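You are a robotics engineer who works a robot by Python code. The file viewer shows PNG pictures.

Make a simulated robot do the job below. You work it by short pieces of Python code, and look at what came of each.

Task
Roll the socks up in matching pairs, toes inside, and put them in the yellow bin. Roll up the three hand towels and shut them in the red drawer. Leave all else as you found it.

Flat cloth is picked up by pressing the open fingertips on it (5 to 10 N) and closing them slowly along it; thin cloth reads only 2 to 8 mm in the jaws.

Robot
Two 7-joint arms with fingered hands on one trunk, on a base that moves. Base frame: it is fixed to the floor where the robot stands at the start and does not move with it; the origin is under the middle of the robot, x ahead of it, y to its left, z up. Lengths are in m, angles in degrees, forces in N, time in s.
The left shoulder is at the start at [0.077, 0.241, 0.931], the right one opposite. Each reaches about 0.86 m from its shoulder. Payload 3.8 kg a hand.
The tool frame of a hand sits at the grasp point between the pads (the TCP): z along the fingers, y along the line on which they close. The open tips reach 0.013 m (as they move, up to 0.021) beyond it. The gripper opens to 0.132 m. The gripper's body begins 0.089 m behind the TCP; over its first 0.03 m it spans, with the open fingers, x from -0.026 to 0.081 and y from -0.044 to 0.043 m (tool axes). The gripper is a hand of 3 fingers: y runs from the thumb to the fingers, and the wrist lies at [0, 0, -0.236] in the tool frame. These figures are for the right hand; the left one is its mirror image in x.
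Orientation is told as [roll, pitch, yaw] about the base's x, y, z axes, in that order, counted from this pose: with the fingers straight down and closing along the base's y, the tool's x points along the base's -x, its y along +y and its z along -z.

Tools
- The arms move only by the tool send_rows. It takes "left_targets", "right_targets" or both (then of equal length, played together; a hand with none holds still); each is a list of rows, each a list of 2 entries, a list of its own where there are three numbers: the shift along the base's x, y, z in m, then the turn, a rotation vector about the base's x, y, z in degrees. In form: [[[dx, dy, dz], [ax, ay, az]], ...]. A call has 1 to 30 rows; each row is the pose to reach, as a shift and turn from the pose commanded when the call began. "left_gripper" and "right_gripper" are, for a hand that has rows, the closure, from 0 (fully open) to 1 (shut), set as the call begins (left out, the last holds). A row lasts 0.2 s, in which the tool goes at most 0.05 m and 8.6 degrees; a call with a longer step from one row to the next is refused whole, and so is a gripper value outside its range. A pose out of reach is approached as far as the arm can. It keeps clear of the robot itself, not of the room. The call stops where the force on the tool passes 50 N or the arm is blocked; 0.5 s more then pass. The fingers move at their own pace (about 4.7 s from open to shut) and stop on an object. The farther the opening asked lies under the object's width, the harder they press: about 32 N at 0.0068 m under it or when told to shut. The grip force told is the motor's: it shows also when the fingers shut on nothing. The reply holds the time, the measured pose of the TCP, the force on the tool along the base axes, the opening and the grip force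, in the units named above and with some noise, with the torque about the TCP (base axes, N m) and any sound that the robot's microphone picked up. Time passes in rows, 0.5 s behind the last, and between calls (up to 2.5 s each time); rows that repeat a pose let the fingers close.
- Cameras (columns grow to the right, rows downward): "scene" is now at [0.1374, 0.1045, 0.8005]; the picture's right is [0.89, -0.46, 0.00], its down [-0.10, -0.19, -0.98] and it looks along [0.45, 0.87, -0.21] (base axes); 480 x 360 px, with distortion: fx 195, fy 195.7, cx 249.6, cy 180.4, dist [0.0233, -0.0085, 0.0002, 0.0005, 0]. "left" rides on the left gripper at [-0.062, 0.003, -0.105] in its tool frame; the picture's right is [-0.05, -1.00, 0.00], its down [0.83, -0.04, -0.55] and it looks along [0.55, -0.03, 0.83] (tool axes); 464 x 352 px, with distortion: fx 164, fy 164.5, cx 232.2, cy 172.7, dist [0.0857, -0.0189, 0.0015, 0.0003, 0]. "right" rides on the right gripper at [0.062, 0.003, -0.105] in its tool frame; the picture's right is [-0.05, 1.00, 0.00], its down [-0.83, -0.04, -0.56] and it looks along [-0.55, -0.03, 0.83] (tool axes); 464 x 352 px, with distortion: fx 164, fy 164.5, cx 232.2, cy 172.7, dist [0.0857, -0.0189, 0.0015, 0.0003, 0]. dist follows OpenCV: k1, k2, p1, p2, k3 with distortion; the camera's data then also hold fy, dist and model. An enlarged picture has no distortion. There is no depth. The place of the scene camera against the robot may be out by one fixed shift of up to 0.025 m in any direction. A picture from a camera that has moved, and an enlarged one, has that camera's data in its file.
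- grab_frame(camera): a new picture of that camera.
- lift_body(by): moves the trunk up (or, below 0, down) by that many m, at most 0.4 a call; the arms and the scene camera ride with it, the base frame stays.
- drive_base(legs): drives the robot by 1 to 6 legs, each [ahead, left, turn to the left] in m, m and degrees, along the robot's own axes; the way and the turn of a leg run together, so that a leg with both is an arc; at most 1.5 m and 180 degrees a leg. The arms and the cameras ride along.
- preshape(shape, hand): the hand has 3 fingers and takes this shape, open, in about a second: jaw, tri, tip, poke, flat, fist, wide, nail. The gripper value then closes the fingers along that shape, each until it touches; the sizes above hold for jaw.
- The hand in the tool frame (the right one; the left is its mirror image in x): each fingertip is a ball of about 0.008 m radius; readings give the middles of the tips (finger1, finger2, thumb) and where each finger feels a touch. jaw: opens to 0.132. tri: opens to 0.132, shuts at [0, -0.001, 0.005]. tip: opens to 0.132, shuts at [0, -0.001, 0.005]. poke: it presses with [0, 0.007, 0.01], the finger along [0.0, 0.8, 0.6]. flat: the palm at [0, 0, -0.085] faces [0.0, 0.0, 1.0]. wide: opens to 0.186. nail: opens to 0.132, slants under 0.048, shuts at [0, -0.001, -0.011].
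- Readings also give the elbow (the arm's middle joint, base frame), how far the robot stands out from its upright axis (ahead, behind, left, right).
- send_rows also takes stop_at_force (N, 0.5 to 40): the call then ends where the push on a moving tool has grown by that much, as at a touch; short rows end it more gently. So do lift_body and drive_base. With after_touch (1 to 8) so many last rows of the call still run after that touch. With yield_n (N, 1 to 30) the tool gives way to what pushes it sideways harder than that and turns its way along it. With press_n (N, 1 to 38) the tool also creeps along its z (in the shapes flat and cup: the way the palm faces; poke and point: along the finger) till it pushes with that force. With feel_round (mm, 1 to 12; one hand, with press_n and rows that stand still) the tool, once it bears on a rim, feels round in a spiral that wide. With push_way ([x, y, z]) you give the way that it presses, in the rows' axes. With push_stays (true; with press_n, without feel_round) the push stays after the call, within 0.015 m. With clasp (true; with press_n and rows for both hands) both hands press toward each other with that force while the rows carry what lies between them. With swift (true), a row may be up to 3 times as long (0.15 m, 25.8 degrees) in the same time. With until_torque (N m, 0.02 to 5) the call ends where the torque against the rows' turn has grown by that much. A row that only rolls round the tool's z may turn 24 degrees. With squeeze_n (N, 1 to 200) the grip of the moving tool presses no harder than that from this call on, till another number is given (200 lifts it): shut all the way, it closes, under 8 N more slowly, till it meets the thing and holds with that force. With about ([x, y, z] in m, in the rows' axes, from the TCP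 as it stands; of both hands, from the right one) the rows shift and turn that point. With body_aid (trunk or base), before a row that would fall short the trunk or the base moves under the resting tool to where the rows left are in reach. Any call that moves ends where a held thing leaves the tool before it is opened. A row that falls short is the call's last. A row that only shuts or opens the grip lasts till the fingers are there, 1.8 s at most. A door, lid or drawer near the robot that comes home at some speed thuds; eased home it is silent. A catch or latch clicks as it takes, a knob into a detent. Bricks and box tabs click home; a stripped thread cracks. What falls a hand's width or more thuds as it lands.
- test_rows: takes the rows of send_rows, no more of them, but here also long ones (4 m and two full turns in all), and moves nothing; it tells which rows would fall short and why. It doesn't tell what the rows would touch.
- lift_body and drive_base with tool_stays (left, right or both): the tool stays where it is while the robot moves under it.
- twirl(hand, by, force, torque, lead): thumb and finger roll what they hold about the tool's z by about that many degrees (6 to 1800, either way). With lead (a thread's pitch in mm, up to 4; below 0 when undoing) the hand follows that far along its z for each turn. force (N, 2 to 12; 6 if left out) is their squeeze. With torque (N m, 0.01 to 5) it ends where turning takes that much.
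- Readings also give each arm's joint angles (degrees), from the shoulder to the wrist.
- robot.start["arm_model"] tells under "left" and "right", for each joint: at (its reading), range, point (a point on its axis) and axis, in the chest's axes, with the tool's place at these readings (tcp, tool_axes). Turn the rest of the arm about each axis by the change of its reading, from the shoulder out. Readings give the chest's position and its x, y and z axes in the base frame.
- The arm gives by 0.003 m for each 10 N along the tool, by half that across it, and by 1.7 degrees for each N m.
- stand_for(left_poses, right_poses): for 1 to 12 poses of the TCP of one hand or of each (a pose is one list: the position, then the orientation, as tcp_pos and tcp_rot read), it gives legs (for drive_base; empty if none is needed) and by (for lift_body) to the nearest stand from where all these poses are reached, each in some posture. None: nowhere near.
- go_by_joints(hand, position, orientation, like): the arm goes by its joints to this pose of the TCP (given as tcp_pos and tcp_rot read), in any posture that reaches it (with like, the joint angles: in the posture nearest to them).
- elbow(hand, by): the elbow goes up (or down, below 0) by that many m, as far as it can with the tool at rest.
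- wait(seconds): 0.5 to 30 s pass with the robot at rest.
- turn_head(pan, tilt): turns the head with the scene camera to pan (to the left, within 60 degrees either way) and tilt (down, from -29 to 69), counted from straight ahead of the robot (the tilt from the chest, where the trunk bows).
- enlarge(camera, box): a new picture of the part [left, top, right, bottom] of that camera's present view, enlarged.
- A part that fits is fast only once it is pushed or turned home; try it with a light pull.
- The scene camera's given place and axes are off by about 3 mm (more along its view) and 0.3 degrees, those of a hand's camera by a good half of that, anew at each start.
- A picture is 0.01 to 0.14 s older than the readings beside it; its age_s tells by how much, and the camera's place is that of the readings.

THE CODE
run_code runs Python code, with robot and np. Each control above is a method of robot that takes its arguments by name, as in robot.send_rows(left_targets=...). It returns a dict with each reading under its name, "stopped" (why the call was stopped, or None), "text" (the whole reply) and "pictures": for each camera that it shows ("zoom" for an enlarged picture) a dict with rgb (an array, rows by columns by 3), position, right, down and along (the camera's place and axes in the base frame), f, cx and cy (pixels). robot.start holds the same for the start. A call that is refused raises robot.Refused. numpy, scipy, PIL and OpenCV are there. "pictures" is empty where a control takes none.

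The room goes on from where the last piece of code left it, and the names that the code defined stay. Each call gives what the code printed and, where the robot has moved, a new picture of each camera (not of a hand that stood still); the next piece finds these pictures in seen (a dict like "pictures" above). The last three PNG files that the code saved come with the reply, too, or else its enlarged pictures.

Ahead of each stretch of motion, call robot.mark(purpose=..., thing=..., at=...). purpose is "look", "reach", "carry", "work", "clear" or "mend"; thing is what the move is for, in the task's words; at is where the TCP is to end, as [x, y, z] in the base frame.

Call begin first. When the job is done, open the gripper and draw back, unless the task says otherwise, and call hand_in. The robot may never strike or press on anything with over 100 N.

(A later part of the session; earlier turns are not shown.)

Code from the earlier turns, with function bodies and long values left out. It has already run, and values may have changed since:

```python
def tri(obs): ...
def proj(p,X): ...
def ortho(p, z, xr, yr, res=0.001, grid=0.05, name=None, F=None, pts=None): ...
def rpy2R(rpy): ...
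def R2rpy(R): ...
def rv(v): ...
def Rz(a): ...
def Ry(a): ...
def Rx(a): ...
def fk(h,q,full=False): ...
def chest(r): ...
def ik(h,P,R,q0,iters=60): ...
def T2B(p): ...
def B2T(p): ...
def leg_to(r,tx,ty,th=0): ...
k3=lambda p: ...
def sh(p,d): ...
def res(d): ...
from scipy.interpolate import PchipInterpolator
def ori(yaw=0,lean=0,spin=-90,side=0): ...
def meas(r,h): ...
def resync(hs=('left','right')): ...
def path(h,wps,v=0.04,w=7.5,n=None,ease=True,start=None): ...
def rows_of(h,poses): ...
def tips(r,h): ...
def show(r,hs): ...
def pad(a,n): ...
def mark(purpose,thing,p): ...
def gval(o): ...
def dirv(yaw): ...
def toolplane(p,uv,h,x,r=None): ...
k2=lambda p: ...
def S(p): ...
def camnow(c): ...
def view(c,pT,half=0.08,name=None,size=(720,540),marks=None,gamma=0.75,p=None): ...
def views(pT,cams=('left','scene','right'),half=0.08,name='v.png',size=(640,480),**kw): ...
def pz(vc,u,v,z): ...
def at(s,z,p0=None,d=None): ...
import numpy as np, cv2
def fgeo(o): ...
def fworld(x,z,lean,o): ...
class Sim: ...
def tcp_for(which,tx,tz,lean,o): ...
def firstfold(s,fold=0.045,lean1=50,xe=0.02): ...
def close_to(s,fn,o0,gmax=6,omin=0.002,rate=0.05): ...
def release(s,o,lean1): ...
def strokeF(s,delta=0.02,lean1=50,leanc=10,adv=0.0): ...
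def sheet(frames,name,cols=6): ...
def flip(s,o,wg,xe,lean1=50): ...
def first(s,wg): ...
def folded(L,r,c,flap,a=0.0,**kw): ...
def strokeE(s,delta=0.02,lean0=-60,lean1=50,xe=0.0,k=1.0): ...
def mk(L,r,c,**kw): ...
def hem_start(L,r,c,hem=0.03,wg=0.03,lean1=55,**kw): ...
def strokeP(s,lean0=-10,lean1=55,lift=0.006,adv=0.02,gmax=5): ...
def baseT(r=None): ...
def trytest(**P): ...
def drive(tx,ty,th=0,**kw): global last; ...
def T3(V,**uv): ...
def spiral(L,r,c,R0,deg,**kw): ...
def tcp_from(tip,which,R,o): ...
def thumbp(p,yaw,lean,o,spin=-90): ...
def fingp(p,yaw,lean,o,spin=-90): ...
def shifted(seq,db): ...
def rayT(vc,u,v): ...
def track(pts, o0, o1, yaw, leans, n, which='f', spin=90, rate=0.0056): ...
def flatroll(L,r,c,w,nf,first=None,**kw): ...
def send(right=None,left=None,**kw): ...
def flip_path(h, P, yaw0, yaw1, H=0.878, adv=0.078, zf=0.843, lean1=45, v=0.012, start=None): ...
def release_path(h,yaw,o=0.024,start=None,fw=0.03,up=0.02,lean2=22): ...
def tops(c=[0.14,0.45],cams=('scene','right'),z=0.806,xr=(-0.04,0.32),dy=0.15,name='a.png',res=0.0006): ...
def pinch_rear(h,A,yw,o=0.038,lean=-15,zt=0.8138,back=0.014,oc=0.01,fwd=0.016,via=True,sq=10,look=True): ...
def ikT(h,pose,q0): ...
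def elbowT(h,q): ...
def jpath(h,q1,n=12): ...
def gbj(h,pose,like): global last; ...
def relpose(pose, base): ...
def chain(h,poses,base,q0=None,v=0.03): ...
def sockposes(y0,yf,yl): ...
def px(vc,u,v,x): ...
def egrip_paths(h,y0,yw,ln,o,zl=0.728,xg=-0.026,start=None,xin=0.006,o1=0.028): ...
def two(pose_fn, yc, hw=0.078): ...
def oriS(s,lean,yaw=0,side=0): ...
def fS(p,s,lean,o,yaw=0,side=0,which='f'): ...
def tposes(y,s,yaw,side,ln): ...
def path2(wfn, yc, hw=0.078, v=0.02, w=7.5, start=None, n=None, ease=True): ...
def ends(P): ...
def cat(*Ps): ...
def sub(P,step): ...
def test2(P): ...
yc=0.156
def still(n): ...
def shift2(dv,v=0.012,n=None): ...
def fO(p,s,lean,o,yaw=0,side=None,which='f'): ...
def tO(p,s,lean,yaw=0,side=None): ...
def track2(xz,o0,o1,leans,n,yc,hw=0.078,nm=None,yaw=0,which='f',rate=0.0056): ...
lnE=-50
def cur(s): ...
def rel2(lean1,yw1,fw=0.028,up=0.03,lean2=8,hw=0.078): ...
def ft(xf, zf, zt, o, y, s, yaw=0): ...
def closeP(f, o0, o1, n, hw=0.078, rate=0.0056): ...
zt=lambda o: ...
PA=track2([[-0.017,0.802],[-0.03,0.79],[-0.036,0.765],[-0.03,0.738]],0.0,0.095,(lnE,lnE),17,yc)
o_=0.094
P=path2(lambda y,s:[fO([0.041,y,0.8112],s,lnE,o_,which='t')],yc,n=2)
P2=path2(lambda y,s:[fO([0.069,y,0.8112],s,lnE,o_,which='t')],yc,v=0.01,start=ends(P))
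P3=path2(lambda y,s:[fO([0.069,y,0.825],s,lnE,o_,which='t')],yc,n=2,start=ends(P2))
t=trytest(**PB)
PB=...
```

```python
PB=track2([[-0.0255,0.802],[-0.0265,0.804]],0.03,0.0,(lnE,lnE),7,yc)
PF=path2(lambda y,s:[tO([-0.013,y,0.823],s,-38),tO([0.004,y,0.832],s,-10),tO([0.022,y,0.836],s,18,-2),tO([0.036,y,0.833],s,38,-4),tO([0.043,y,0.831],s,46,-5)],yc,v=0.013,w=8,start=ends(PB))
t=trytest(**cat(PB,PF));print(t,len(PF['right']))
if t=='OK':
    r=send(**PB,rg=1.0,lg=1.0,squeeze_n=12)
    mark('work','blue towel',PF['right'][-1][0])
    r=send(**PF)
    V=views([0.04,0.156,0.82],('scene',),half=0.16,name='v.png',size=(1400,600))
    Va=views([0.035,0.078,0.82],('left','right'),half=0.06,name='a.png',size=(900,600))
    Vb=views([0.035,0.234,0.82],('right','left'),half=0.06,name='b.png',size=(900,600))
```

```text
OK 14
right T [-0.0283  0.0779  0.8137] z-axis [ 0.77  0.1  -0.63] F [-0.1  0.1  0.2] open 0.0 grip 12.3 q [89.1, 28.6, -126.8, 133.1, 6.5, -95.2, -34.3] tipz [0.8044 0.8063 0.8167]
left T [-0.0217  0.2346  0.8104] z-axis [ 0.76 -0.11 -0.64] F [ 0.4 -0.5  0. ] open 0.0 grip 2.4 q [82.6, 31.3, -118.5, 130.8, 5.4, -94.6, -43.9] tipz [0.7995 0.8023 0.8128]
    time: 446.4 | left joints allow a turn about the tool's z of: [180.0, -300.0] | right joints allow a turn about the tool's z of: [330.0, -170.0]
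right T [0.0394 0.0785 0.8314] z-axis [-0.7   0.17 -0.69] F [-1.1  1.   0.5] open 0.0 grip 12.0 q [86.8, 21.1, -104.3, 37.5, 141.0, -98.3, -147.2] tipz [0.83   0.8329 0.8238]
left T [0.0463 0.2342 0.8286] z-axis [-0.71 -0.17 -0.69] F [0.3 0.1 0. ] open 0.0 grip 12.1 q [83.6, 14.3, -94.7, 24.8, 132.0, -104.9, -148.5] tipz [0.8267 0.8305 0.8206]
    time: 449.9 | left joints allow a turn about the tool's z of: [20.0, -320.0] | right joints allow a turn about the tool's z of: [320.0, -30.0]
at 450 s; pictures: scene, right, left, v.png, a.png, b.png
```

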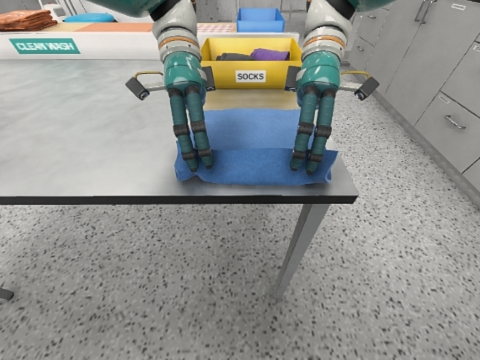

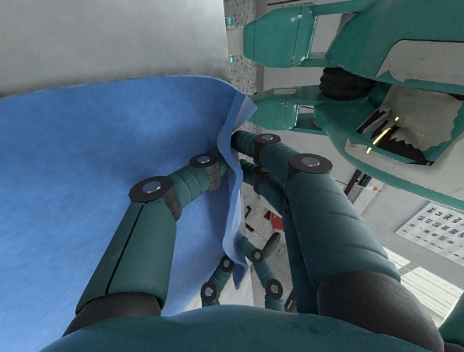

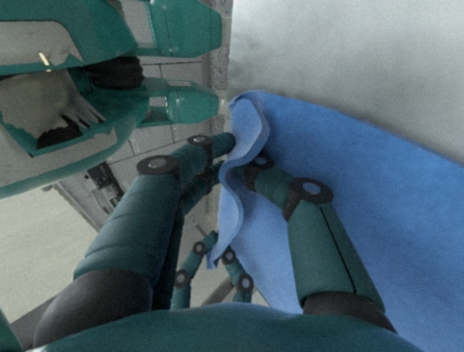

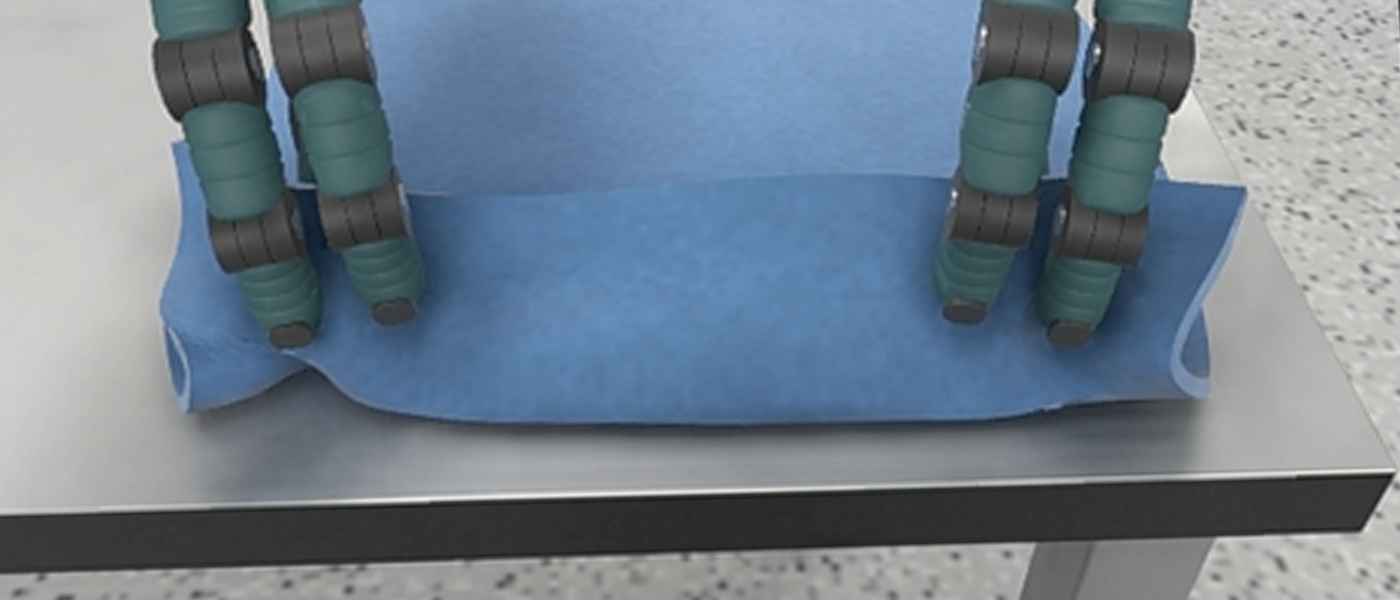

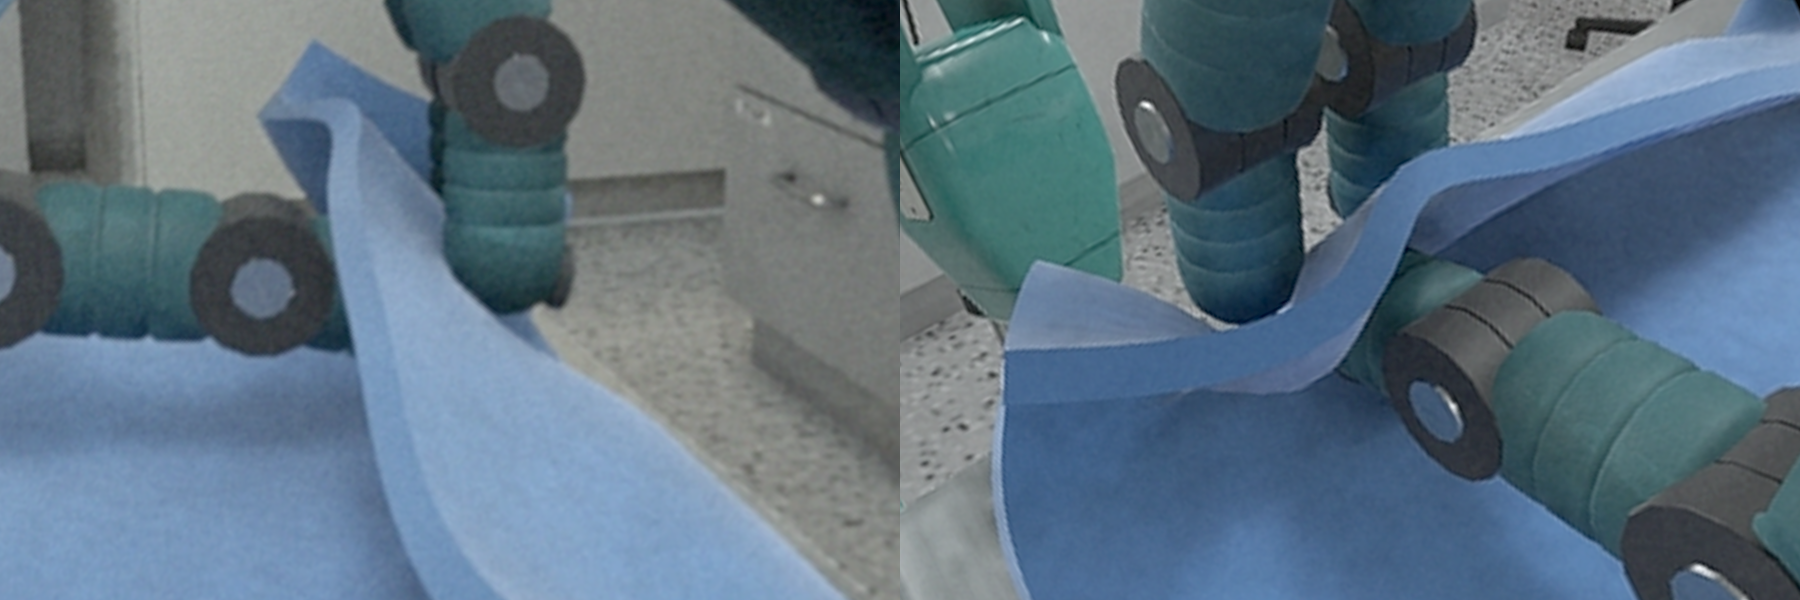

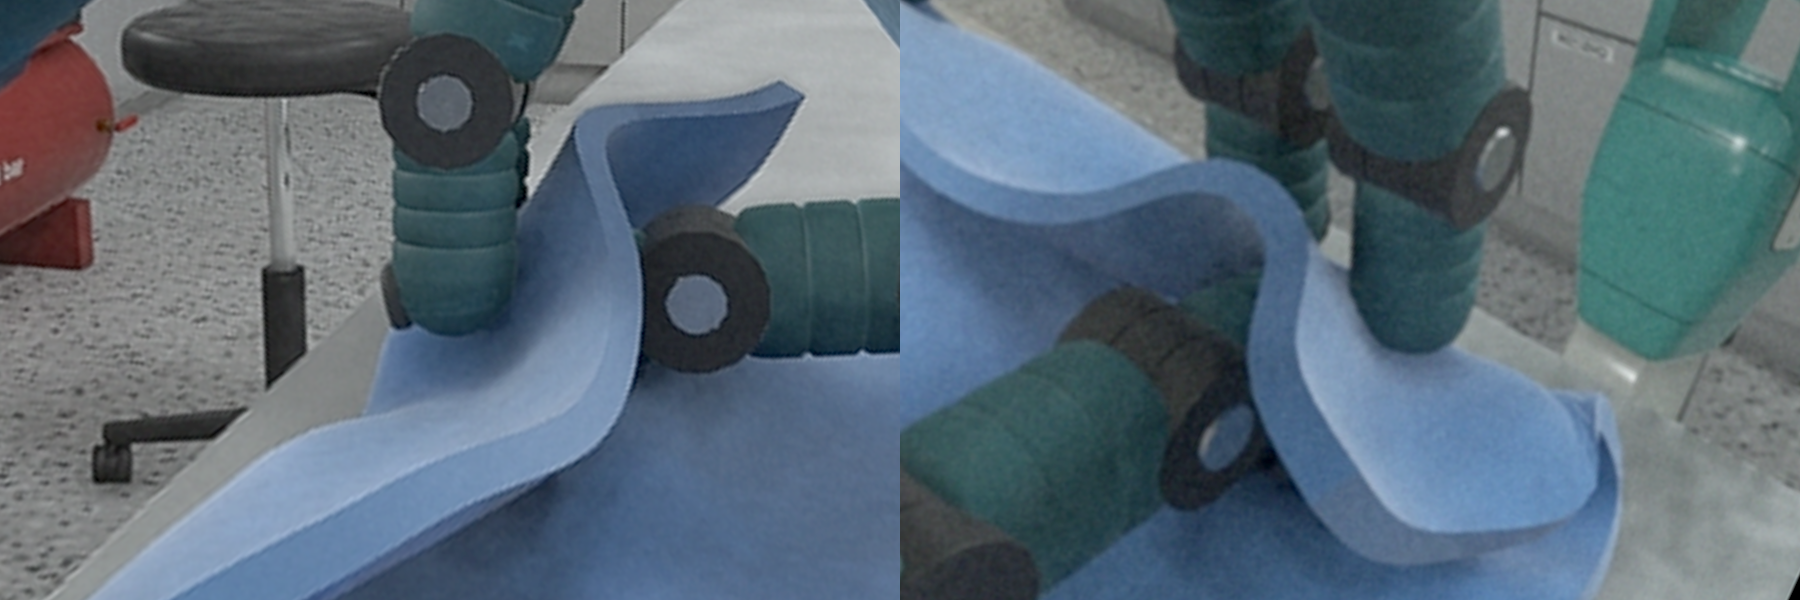

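```python
def lay2(x0,z0,l0,x1,z1,l1=4,o1=0.03,n=8,zt=0.8215,yw0=-5):
    # open; fingers go from (x0,z0) to (x1,z1) pushing the flap down, thumb kept off the cloth
    def f(o,fr,y,s):
        ln=l0+(l1-l0)*min(1,fr*1.15);z=max(z0+(z1-z0)*fr,zt+(o+0.0165)*np.sin(np.radians(ln)))
        return fO([x0+(x1-x0)*fr**1.3,y,z],s,ln,o,yw0*(1-fr))
    return closeP(f,0.0,o1,n)
PL=lay2(0.0355,0.831,46,0.054,0.8235)
PU=path2(lambda y,s:[fO([0.052,y,0.84],s,0,0.03),fO([0.035,y,0.852],s,-6,0.03)],yc,v=0.014,start=ends(PL))
t=trytest(**cat(PL,PU));print(t)
if t=='OK':
    r=send(**cat(PL,PU),rg=gval(0.03),lg=gval(0.03))
    V=views([0.04,0.156,0.82],('scene',),half=0.16,name='v.png',size=(1400,600))
    tops([0.12,0.156],('right','left'),z=0.81,xr=(-0.03,0.28),dy=0.16,name='a.png',res=0.0004)
```

```text
OK
right T [0.0537 0.0776 0.8591] z-axis [ 0.11  0.1  -0.99] F [-0.8  0.7  0.3] open 0.0299 grip 0.1 q [111.7, 43.4, -119.7, 106.4, 94.4, -40.6, -100.4] tipz [0.8501 0.851  0.8576]
left T [0.0609 0.2343 0.8569] z-axis [ 0.1  -0.11 -0.99] F [ 0.6 -0.1 -0.5] open 0.0313 grip 0.0 q [103.7, 43.8, -108.6, 103.2, 90.8, -49.5, -101.2] tipz [0.8478 0.8509 0.8551]
    time: 452.8 | left joints allow a turn about the tool's z of: [70.0, -300.0] | right joints allow a turn about the tool's z of: [290.0, -70.0]
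at 453 s; pictures: scene, right, left, v.png, a.png
```

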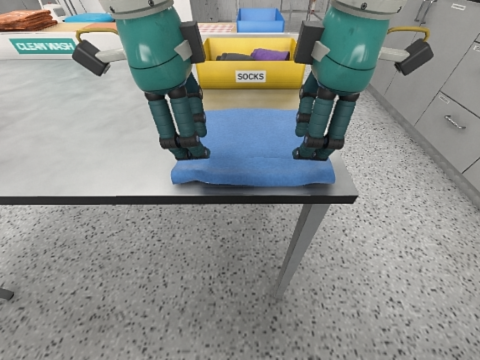

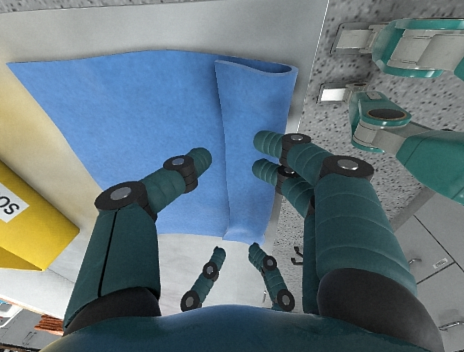

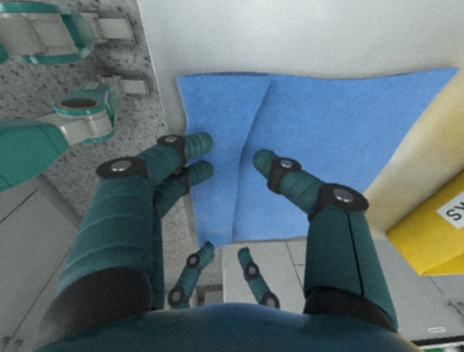

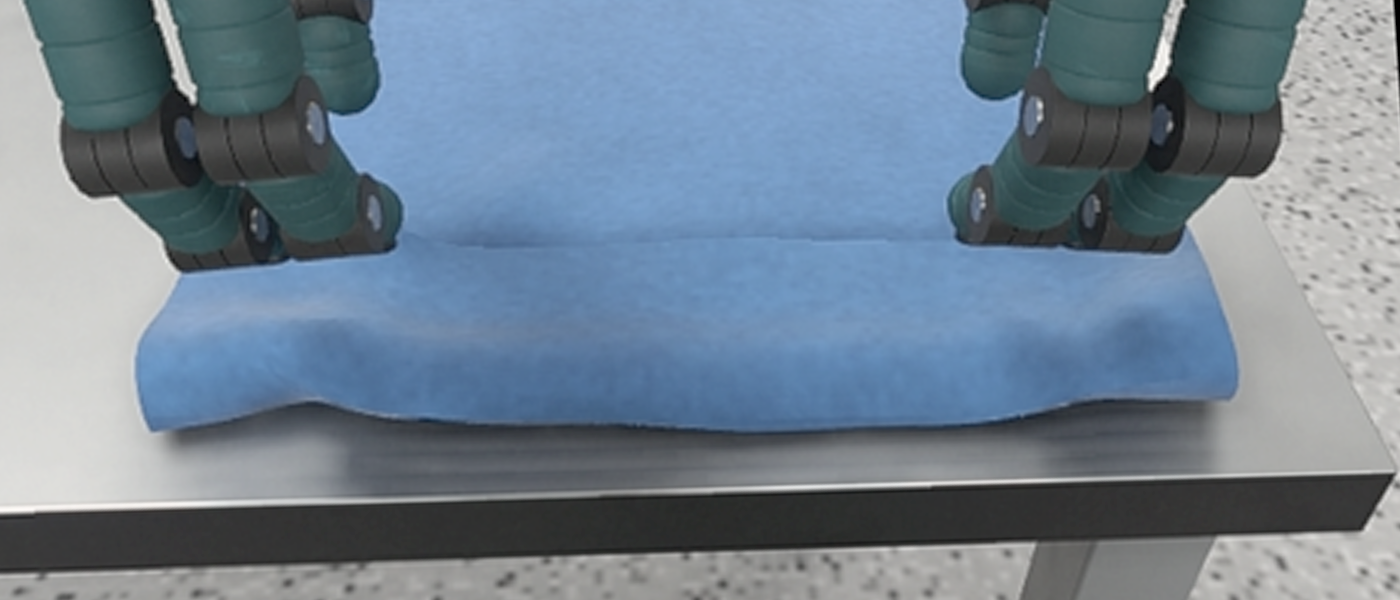

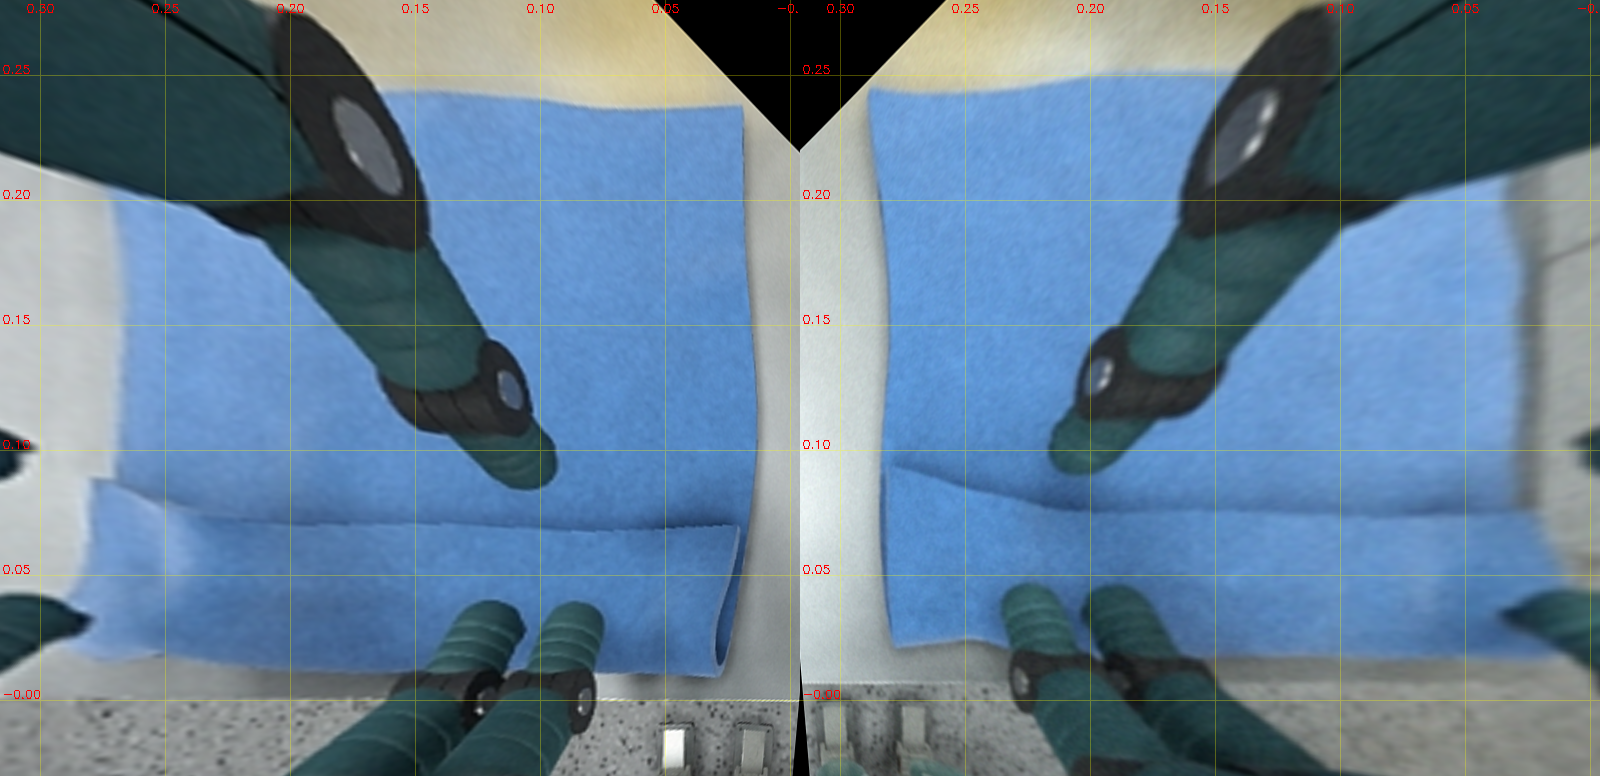

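```python
def pinch2(xa,o=0.03,zt0=0.8178,zt1=0.821,back=0.014,fwd=0.018,oc=0.002,via=None,sq=10,zf=0.8148):
    x0=xa-back;z0=zf+(0.0009 if x0<0.006 else 0)
    W=lambda y,s:(via(y,s) if via else [])+[ft(x0-0.003,z0+0.02,zt0+0.022,o,y,s),ft(x0,z0,zt0,o,y,s)]
    A=path2(W,yc,v=0.014);n=int((o-oc)/0.0056)+3
    B=closeP(lambda oo,f,y,s:ft(x0+fwd*min(1,f*n/(n-2)),z0+(zf-z0)*f,zt0+(zt1-zt0)*f,oo,y,s),o,oc,n)
    t=test2(cat(A,B))
    if t!='OK':print(t);return None
    send(**A,rg=gval(o),lg=gval(o),quiet=True)
    return send(**B,rg=1.0,lg=1.0,squeeze_n=sq)
def look2(x,z=0.82,half=0.06):
    global V,Va,Vb
    V=views([x,yc,z],('scene',),half=0.16,name='v.png',size=(1400,600))
    Va=views([x,yc-0.095,z],('left','right'),half=half,name='a.png',size=(900,600))
    Vb=views([x,yc+0.095,z],('right','left'),half=half,name='b.png',size=(900,600))
mark('work','blue towel',[0.026,0.078,0.822])
r=pinch2(0.015)
look2(0.035)
```

```text
right T [0.0229 0.0784 0.8225] z-axis [ 0.28  0.11 -0.95] F [-0.8  1.   0.7] open 0.0 grip 10.0 q [108.6, 41.3, -123.3, 118.4, 56.4, -41.4, -64.7] tipz [0.8135 0.8166 0.8201]
left T [0.0301 0.2348 0.8197] z-axis [ 0.28 -0.1  -0.95] F [ 0.4 -0.8  0.2] open 0.0 grip 9.9 q [101.9, 41.8, -114.2, 115.6, 59.4, -48.6, -71.5] tipz [0.811  0.8145 0.819 ]
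    time: 456.6 | left joints allow a turn about the tool's z of: [140.0, -330.0] | right joints allow a turn about the tool's z of: [330.0, -140.0]
at 457 s; pictures: scene, right, left, v.png, a.png, b.png
```

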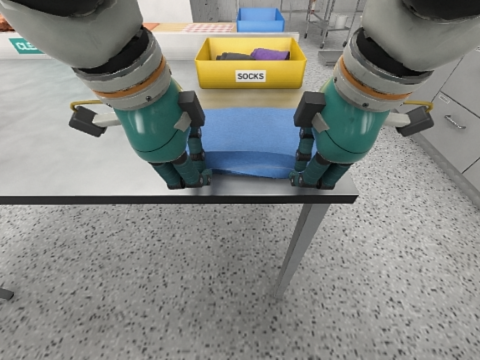

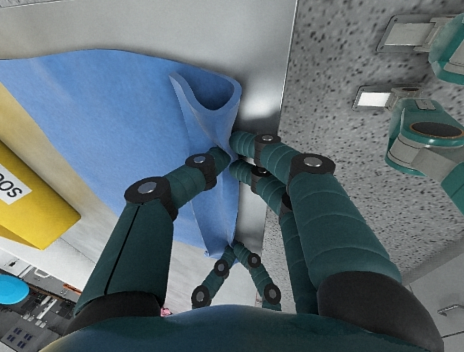

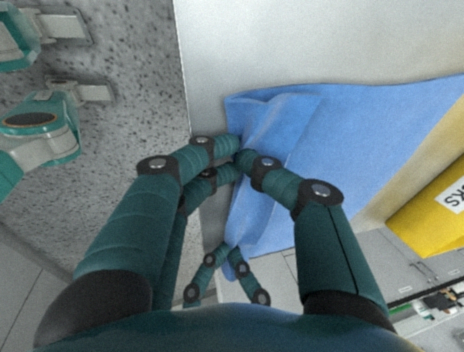

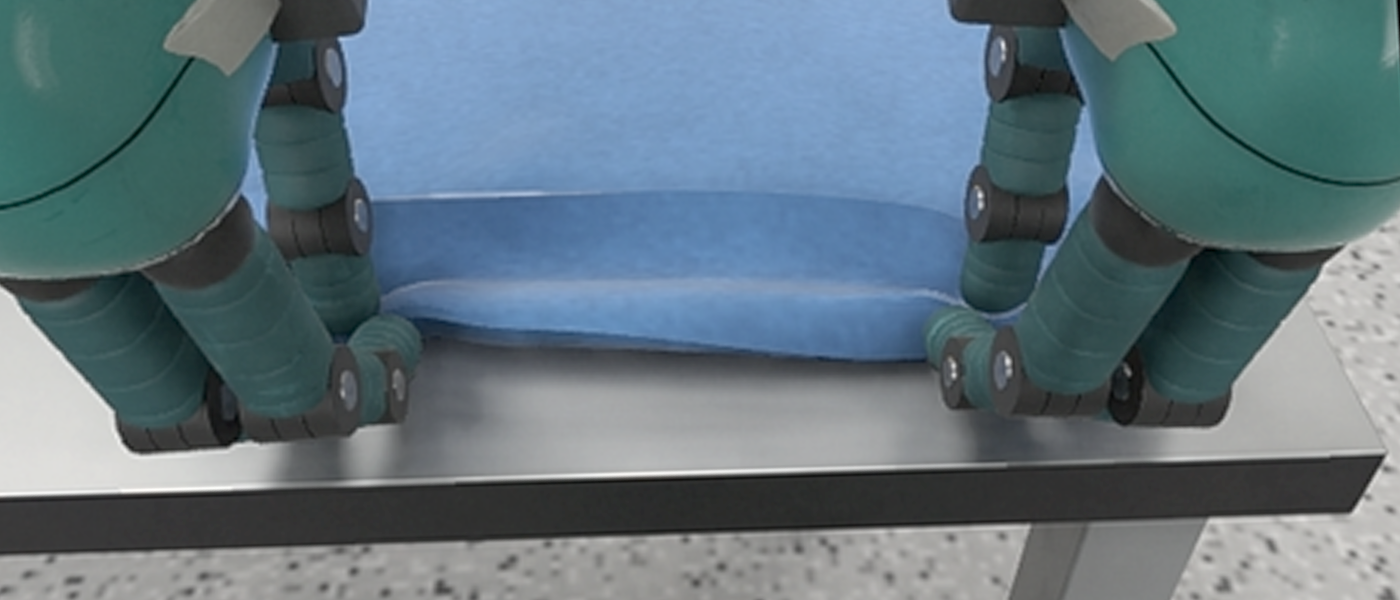

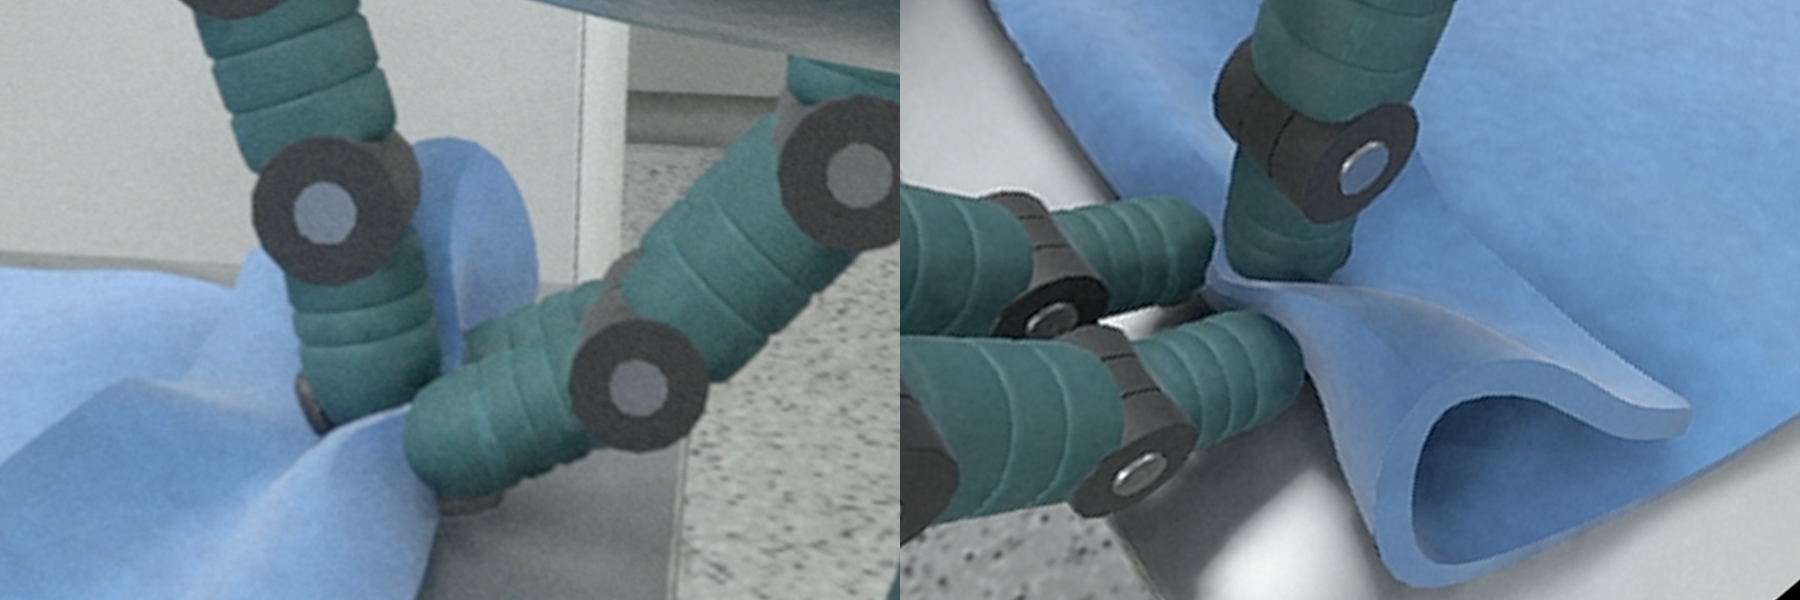

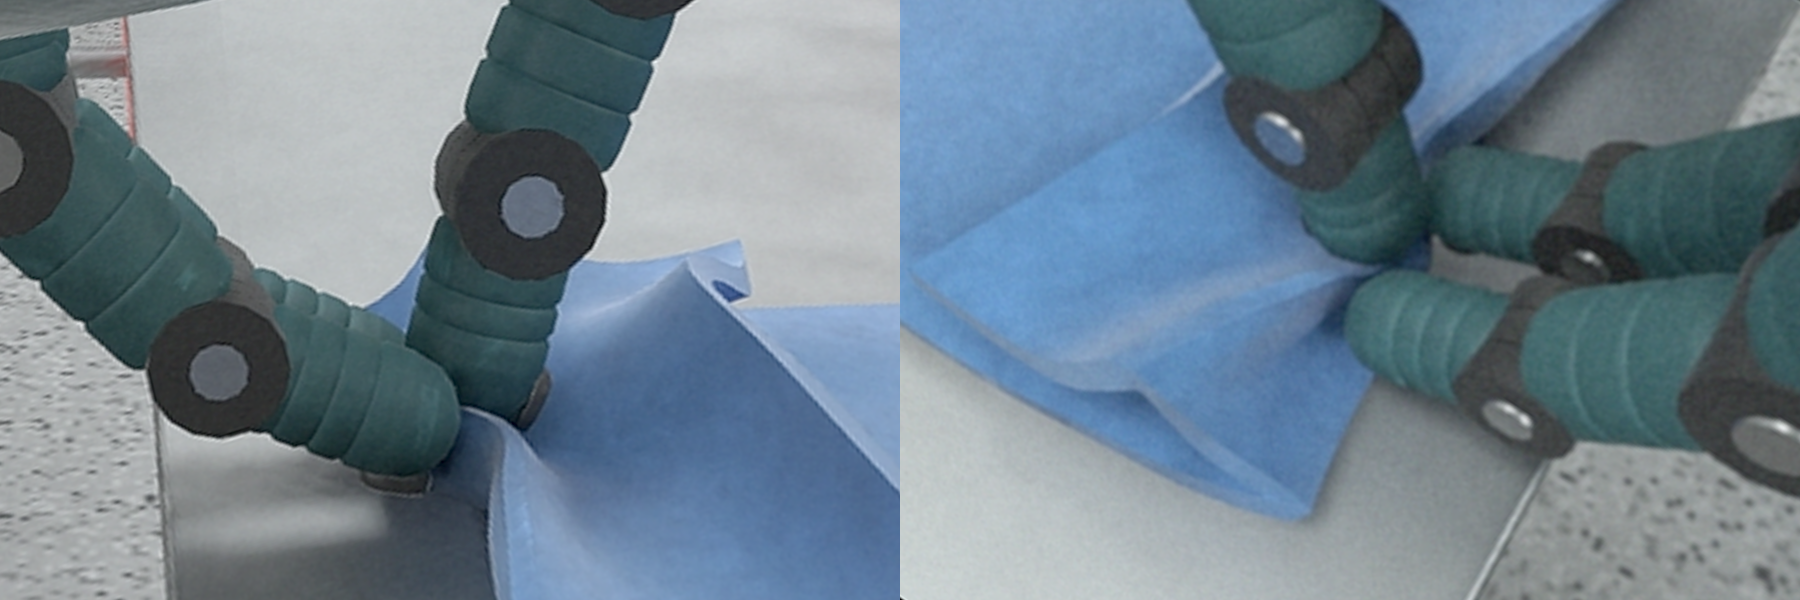

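```python
PF=path2(lambda y,s:[tO([0.012,y,0.842],s,-10),tO([-0.002,y,0.858],s,2)],yc,v=0.014)
t=trytest(**PF);print(t)
if t=='OK':
    mark('work','blue towel',[0.06,0.078,0.836])
    r=send(**PF)
    look2(0.02,0.835)
```

```text
OK
right T [-0.0056  0.0783  0.8581] z-axis [-0.03  0.11 -0.99] F [-0.5  1.  -0.2] open 0.0 grip 9.8 q [113.4, 43.4, -121.8, 112.1, 101.9, -39.6, -101.6] tipz [0.8512 0.8522 0.8531]
left T [0.0012 0.2341 0.8559] z-axis [-0.04 -0.1  -0.99] F [ 0.7 -0.  -0.9] open 0.0 grip 9.9 q [104.6, 44.4, -110.0, 109.1, 97.1, -49.8, -100.3] tipz [0.8491 0.8529 0.8518]
    time: 458.9 | left joints allow a turn about the tool's z of: [70.0, -310.0] | right joints allow a turn about the tool's z of: [300.0, -70.0]
at 459 s; pictures: scene, right, left, v.png, a.png, b.png
```

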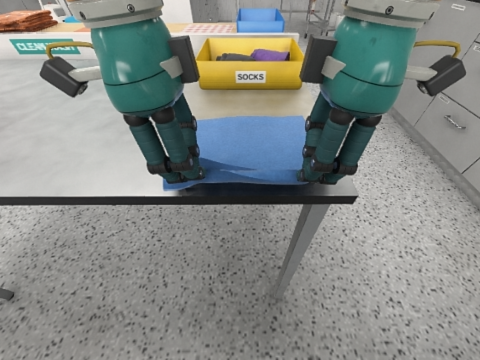

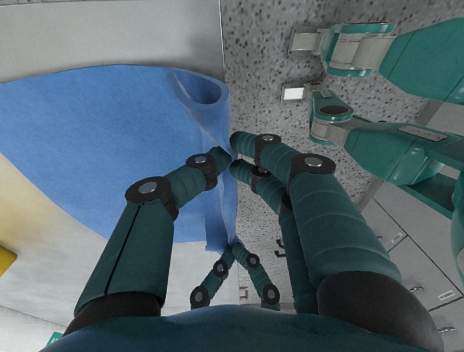

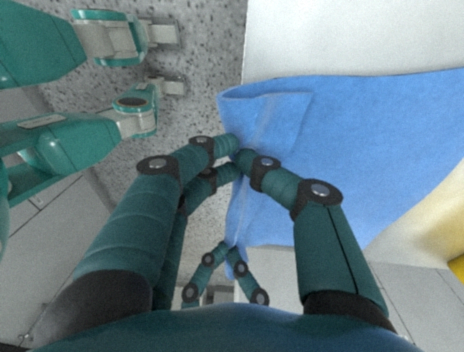

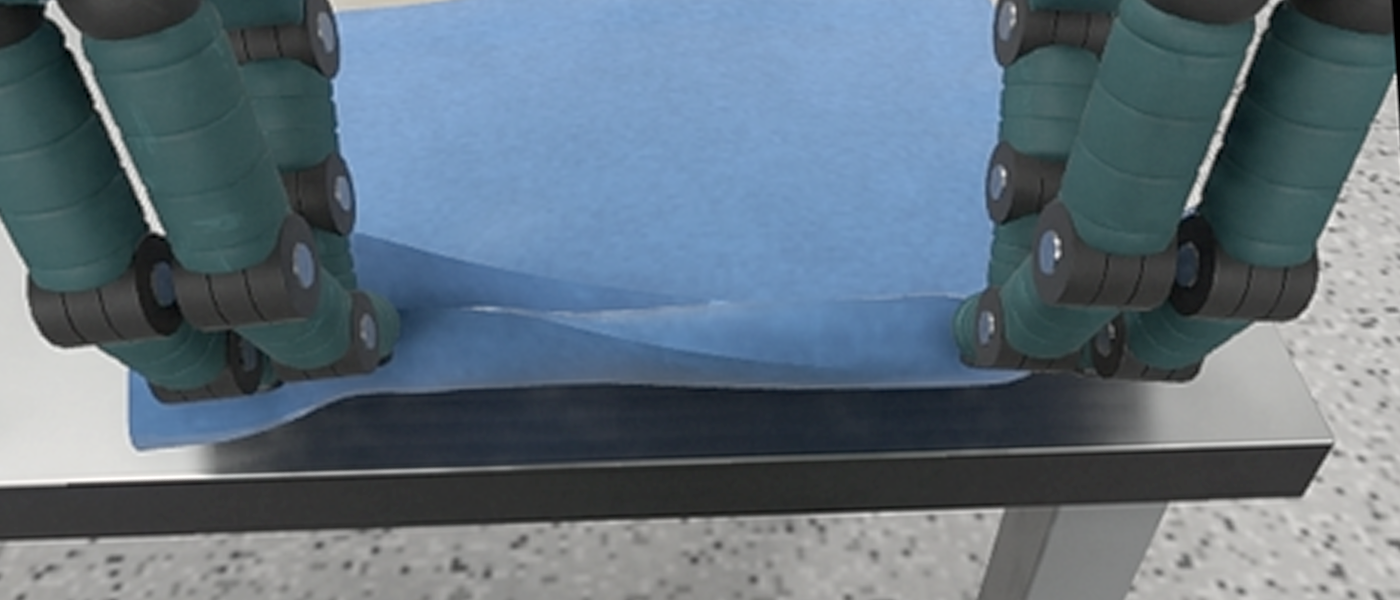

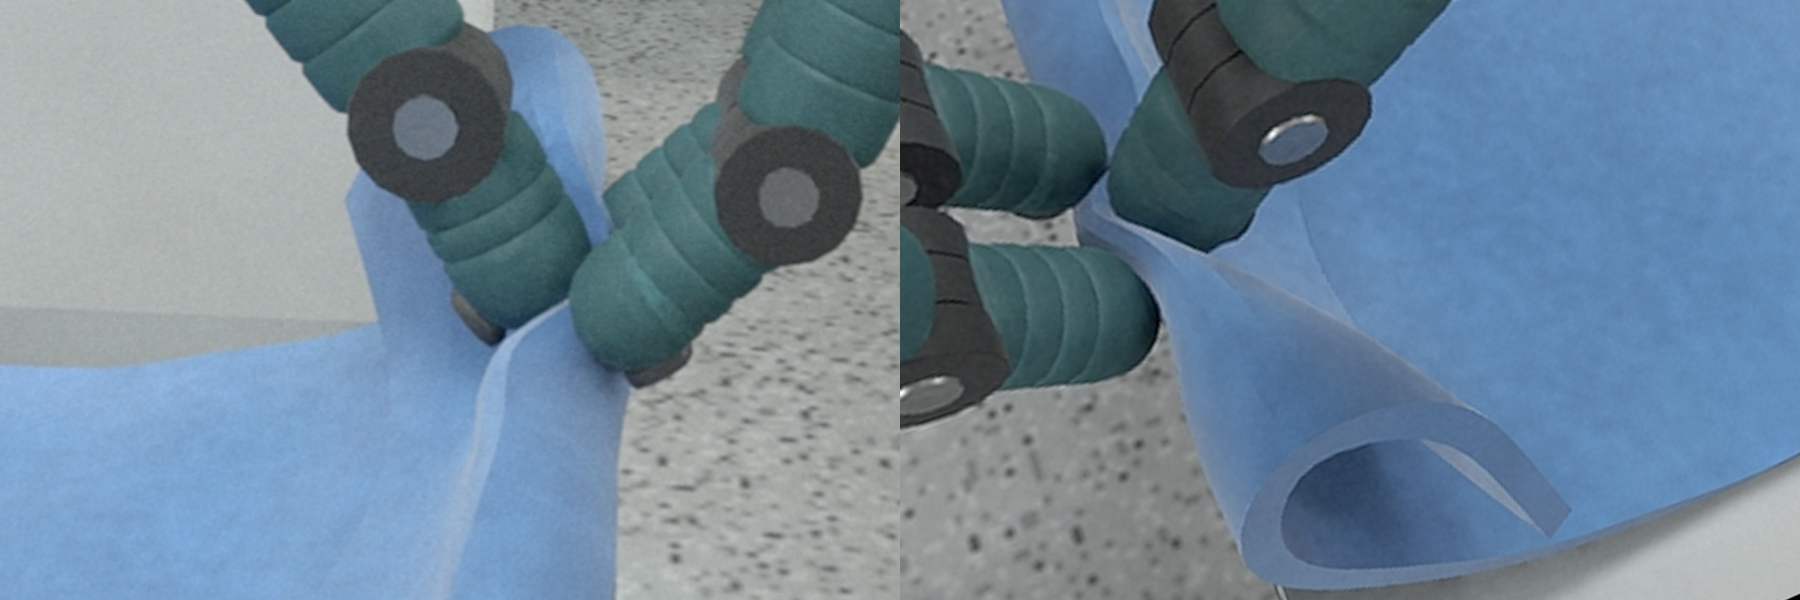

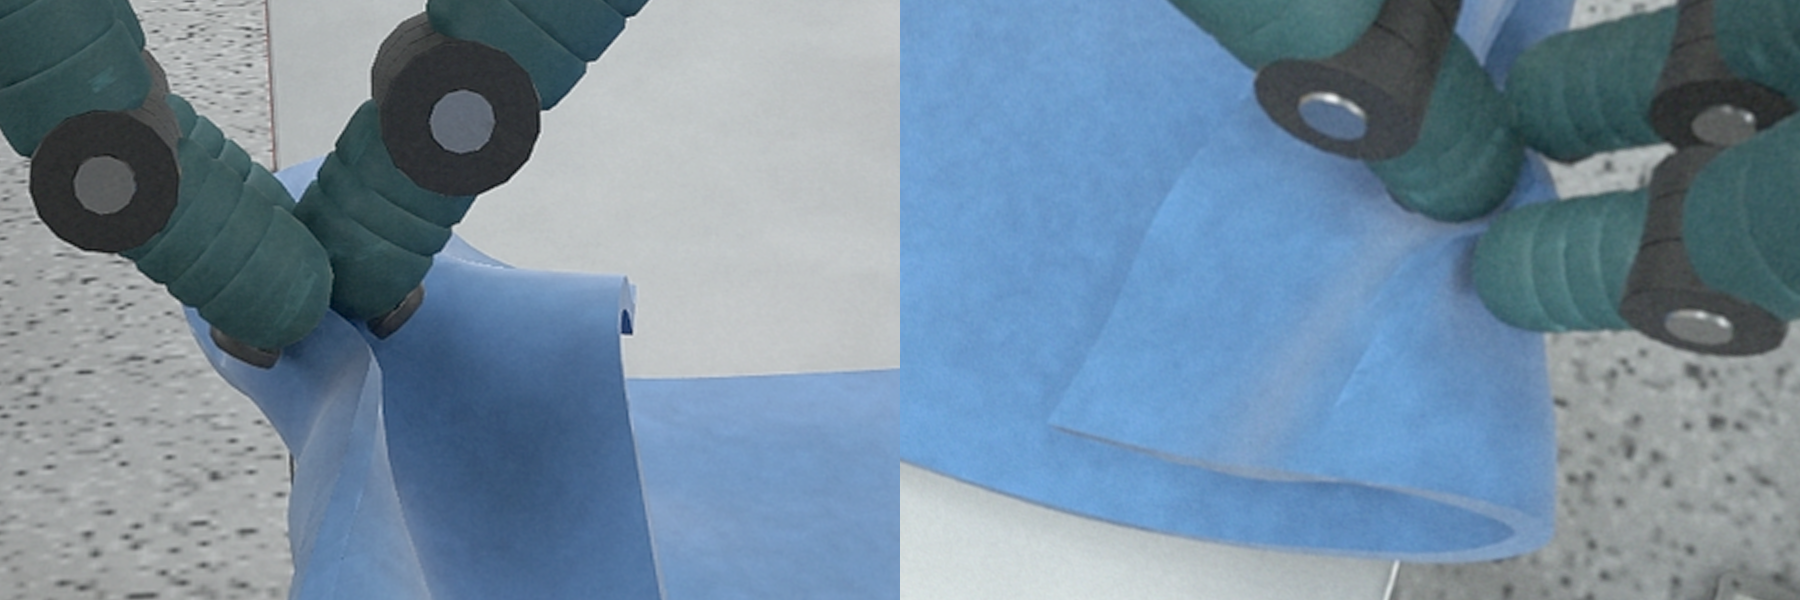

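```python
P0=path2(lambda y,s:[tO([-0.011,y,0.828],s,-15)],yc,v=0.012)
K=np.array([[0,-0.020,0.821,-15],[5,-0.042,0.816,-15],[8,-0.051,0.794,-31],[11,-0.041,0.774,-46],[14,-0.016,0.772,-50]]);ipK=PchipInterpolator(K[:,0],K[:,1:])
def fk_(o,f,y,s):
    x,z,l=ipK(f*14);return fO([x,y,z],s,l,o)
P1=closeP(fk_,0.0,0.058,14)
t=trytest(**cat(P0,P1));print(t)
if t=='OK':
    mark('mend','blue towel',P1['right'][-1][0])
    r=send(**P0,quiet=True)
    r=send(**P1,rg=gval(0.058),lg=gval(0.058));print(tips(r,'right').round(4),tips(r,'left').round(4))
    look2(-0.01,0.80,0.07)
```

```text
OK
right T [0.0009 0.0782 0.8038] z-axis [ 0.77  0.11 -0.63] F [-0.6  0.5  0.2] open 0.0577 grip 0.1 q [92.0, 29.1, -128.4, 128.4, 7.2, -88.4, -33.2] tipz [0.7714 0.7725 0.8297]
left T [0.0078 0.2349 0.8009] z-axis [ 0.76 -0.1  -0.64] F [ 0.6 -0.1 -0.3] open 0.0575 grip 0.0 q [89.9, 29.0, -123.9, 126.0, 9.1, -87.5, -37.4] tipz [0.7682 0.7705 0.8275]
    time: 463.5 | left joints allow a turn about the tool's z of: [170.0, -320.0] | right joints allow a turn about the tool's z of: [330.0, -170.0]
[[-0.0175  0.0669  0.7714]
 [-0.0194  0.0899  0.7725]
 [ 0.0288  0.0795  0.8297]] [[-0.0108  0.2456  0.7682]
 [-0.0134  0.2216  0.7705]
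 [ 0.035   0.2339  0.8275]]
at 464 s; pictures: scene, right, left, v.png, a.png, b.png
```

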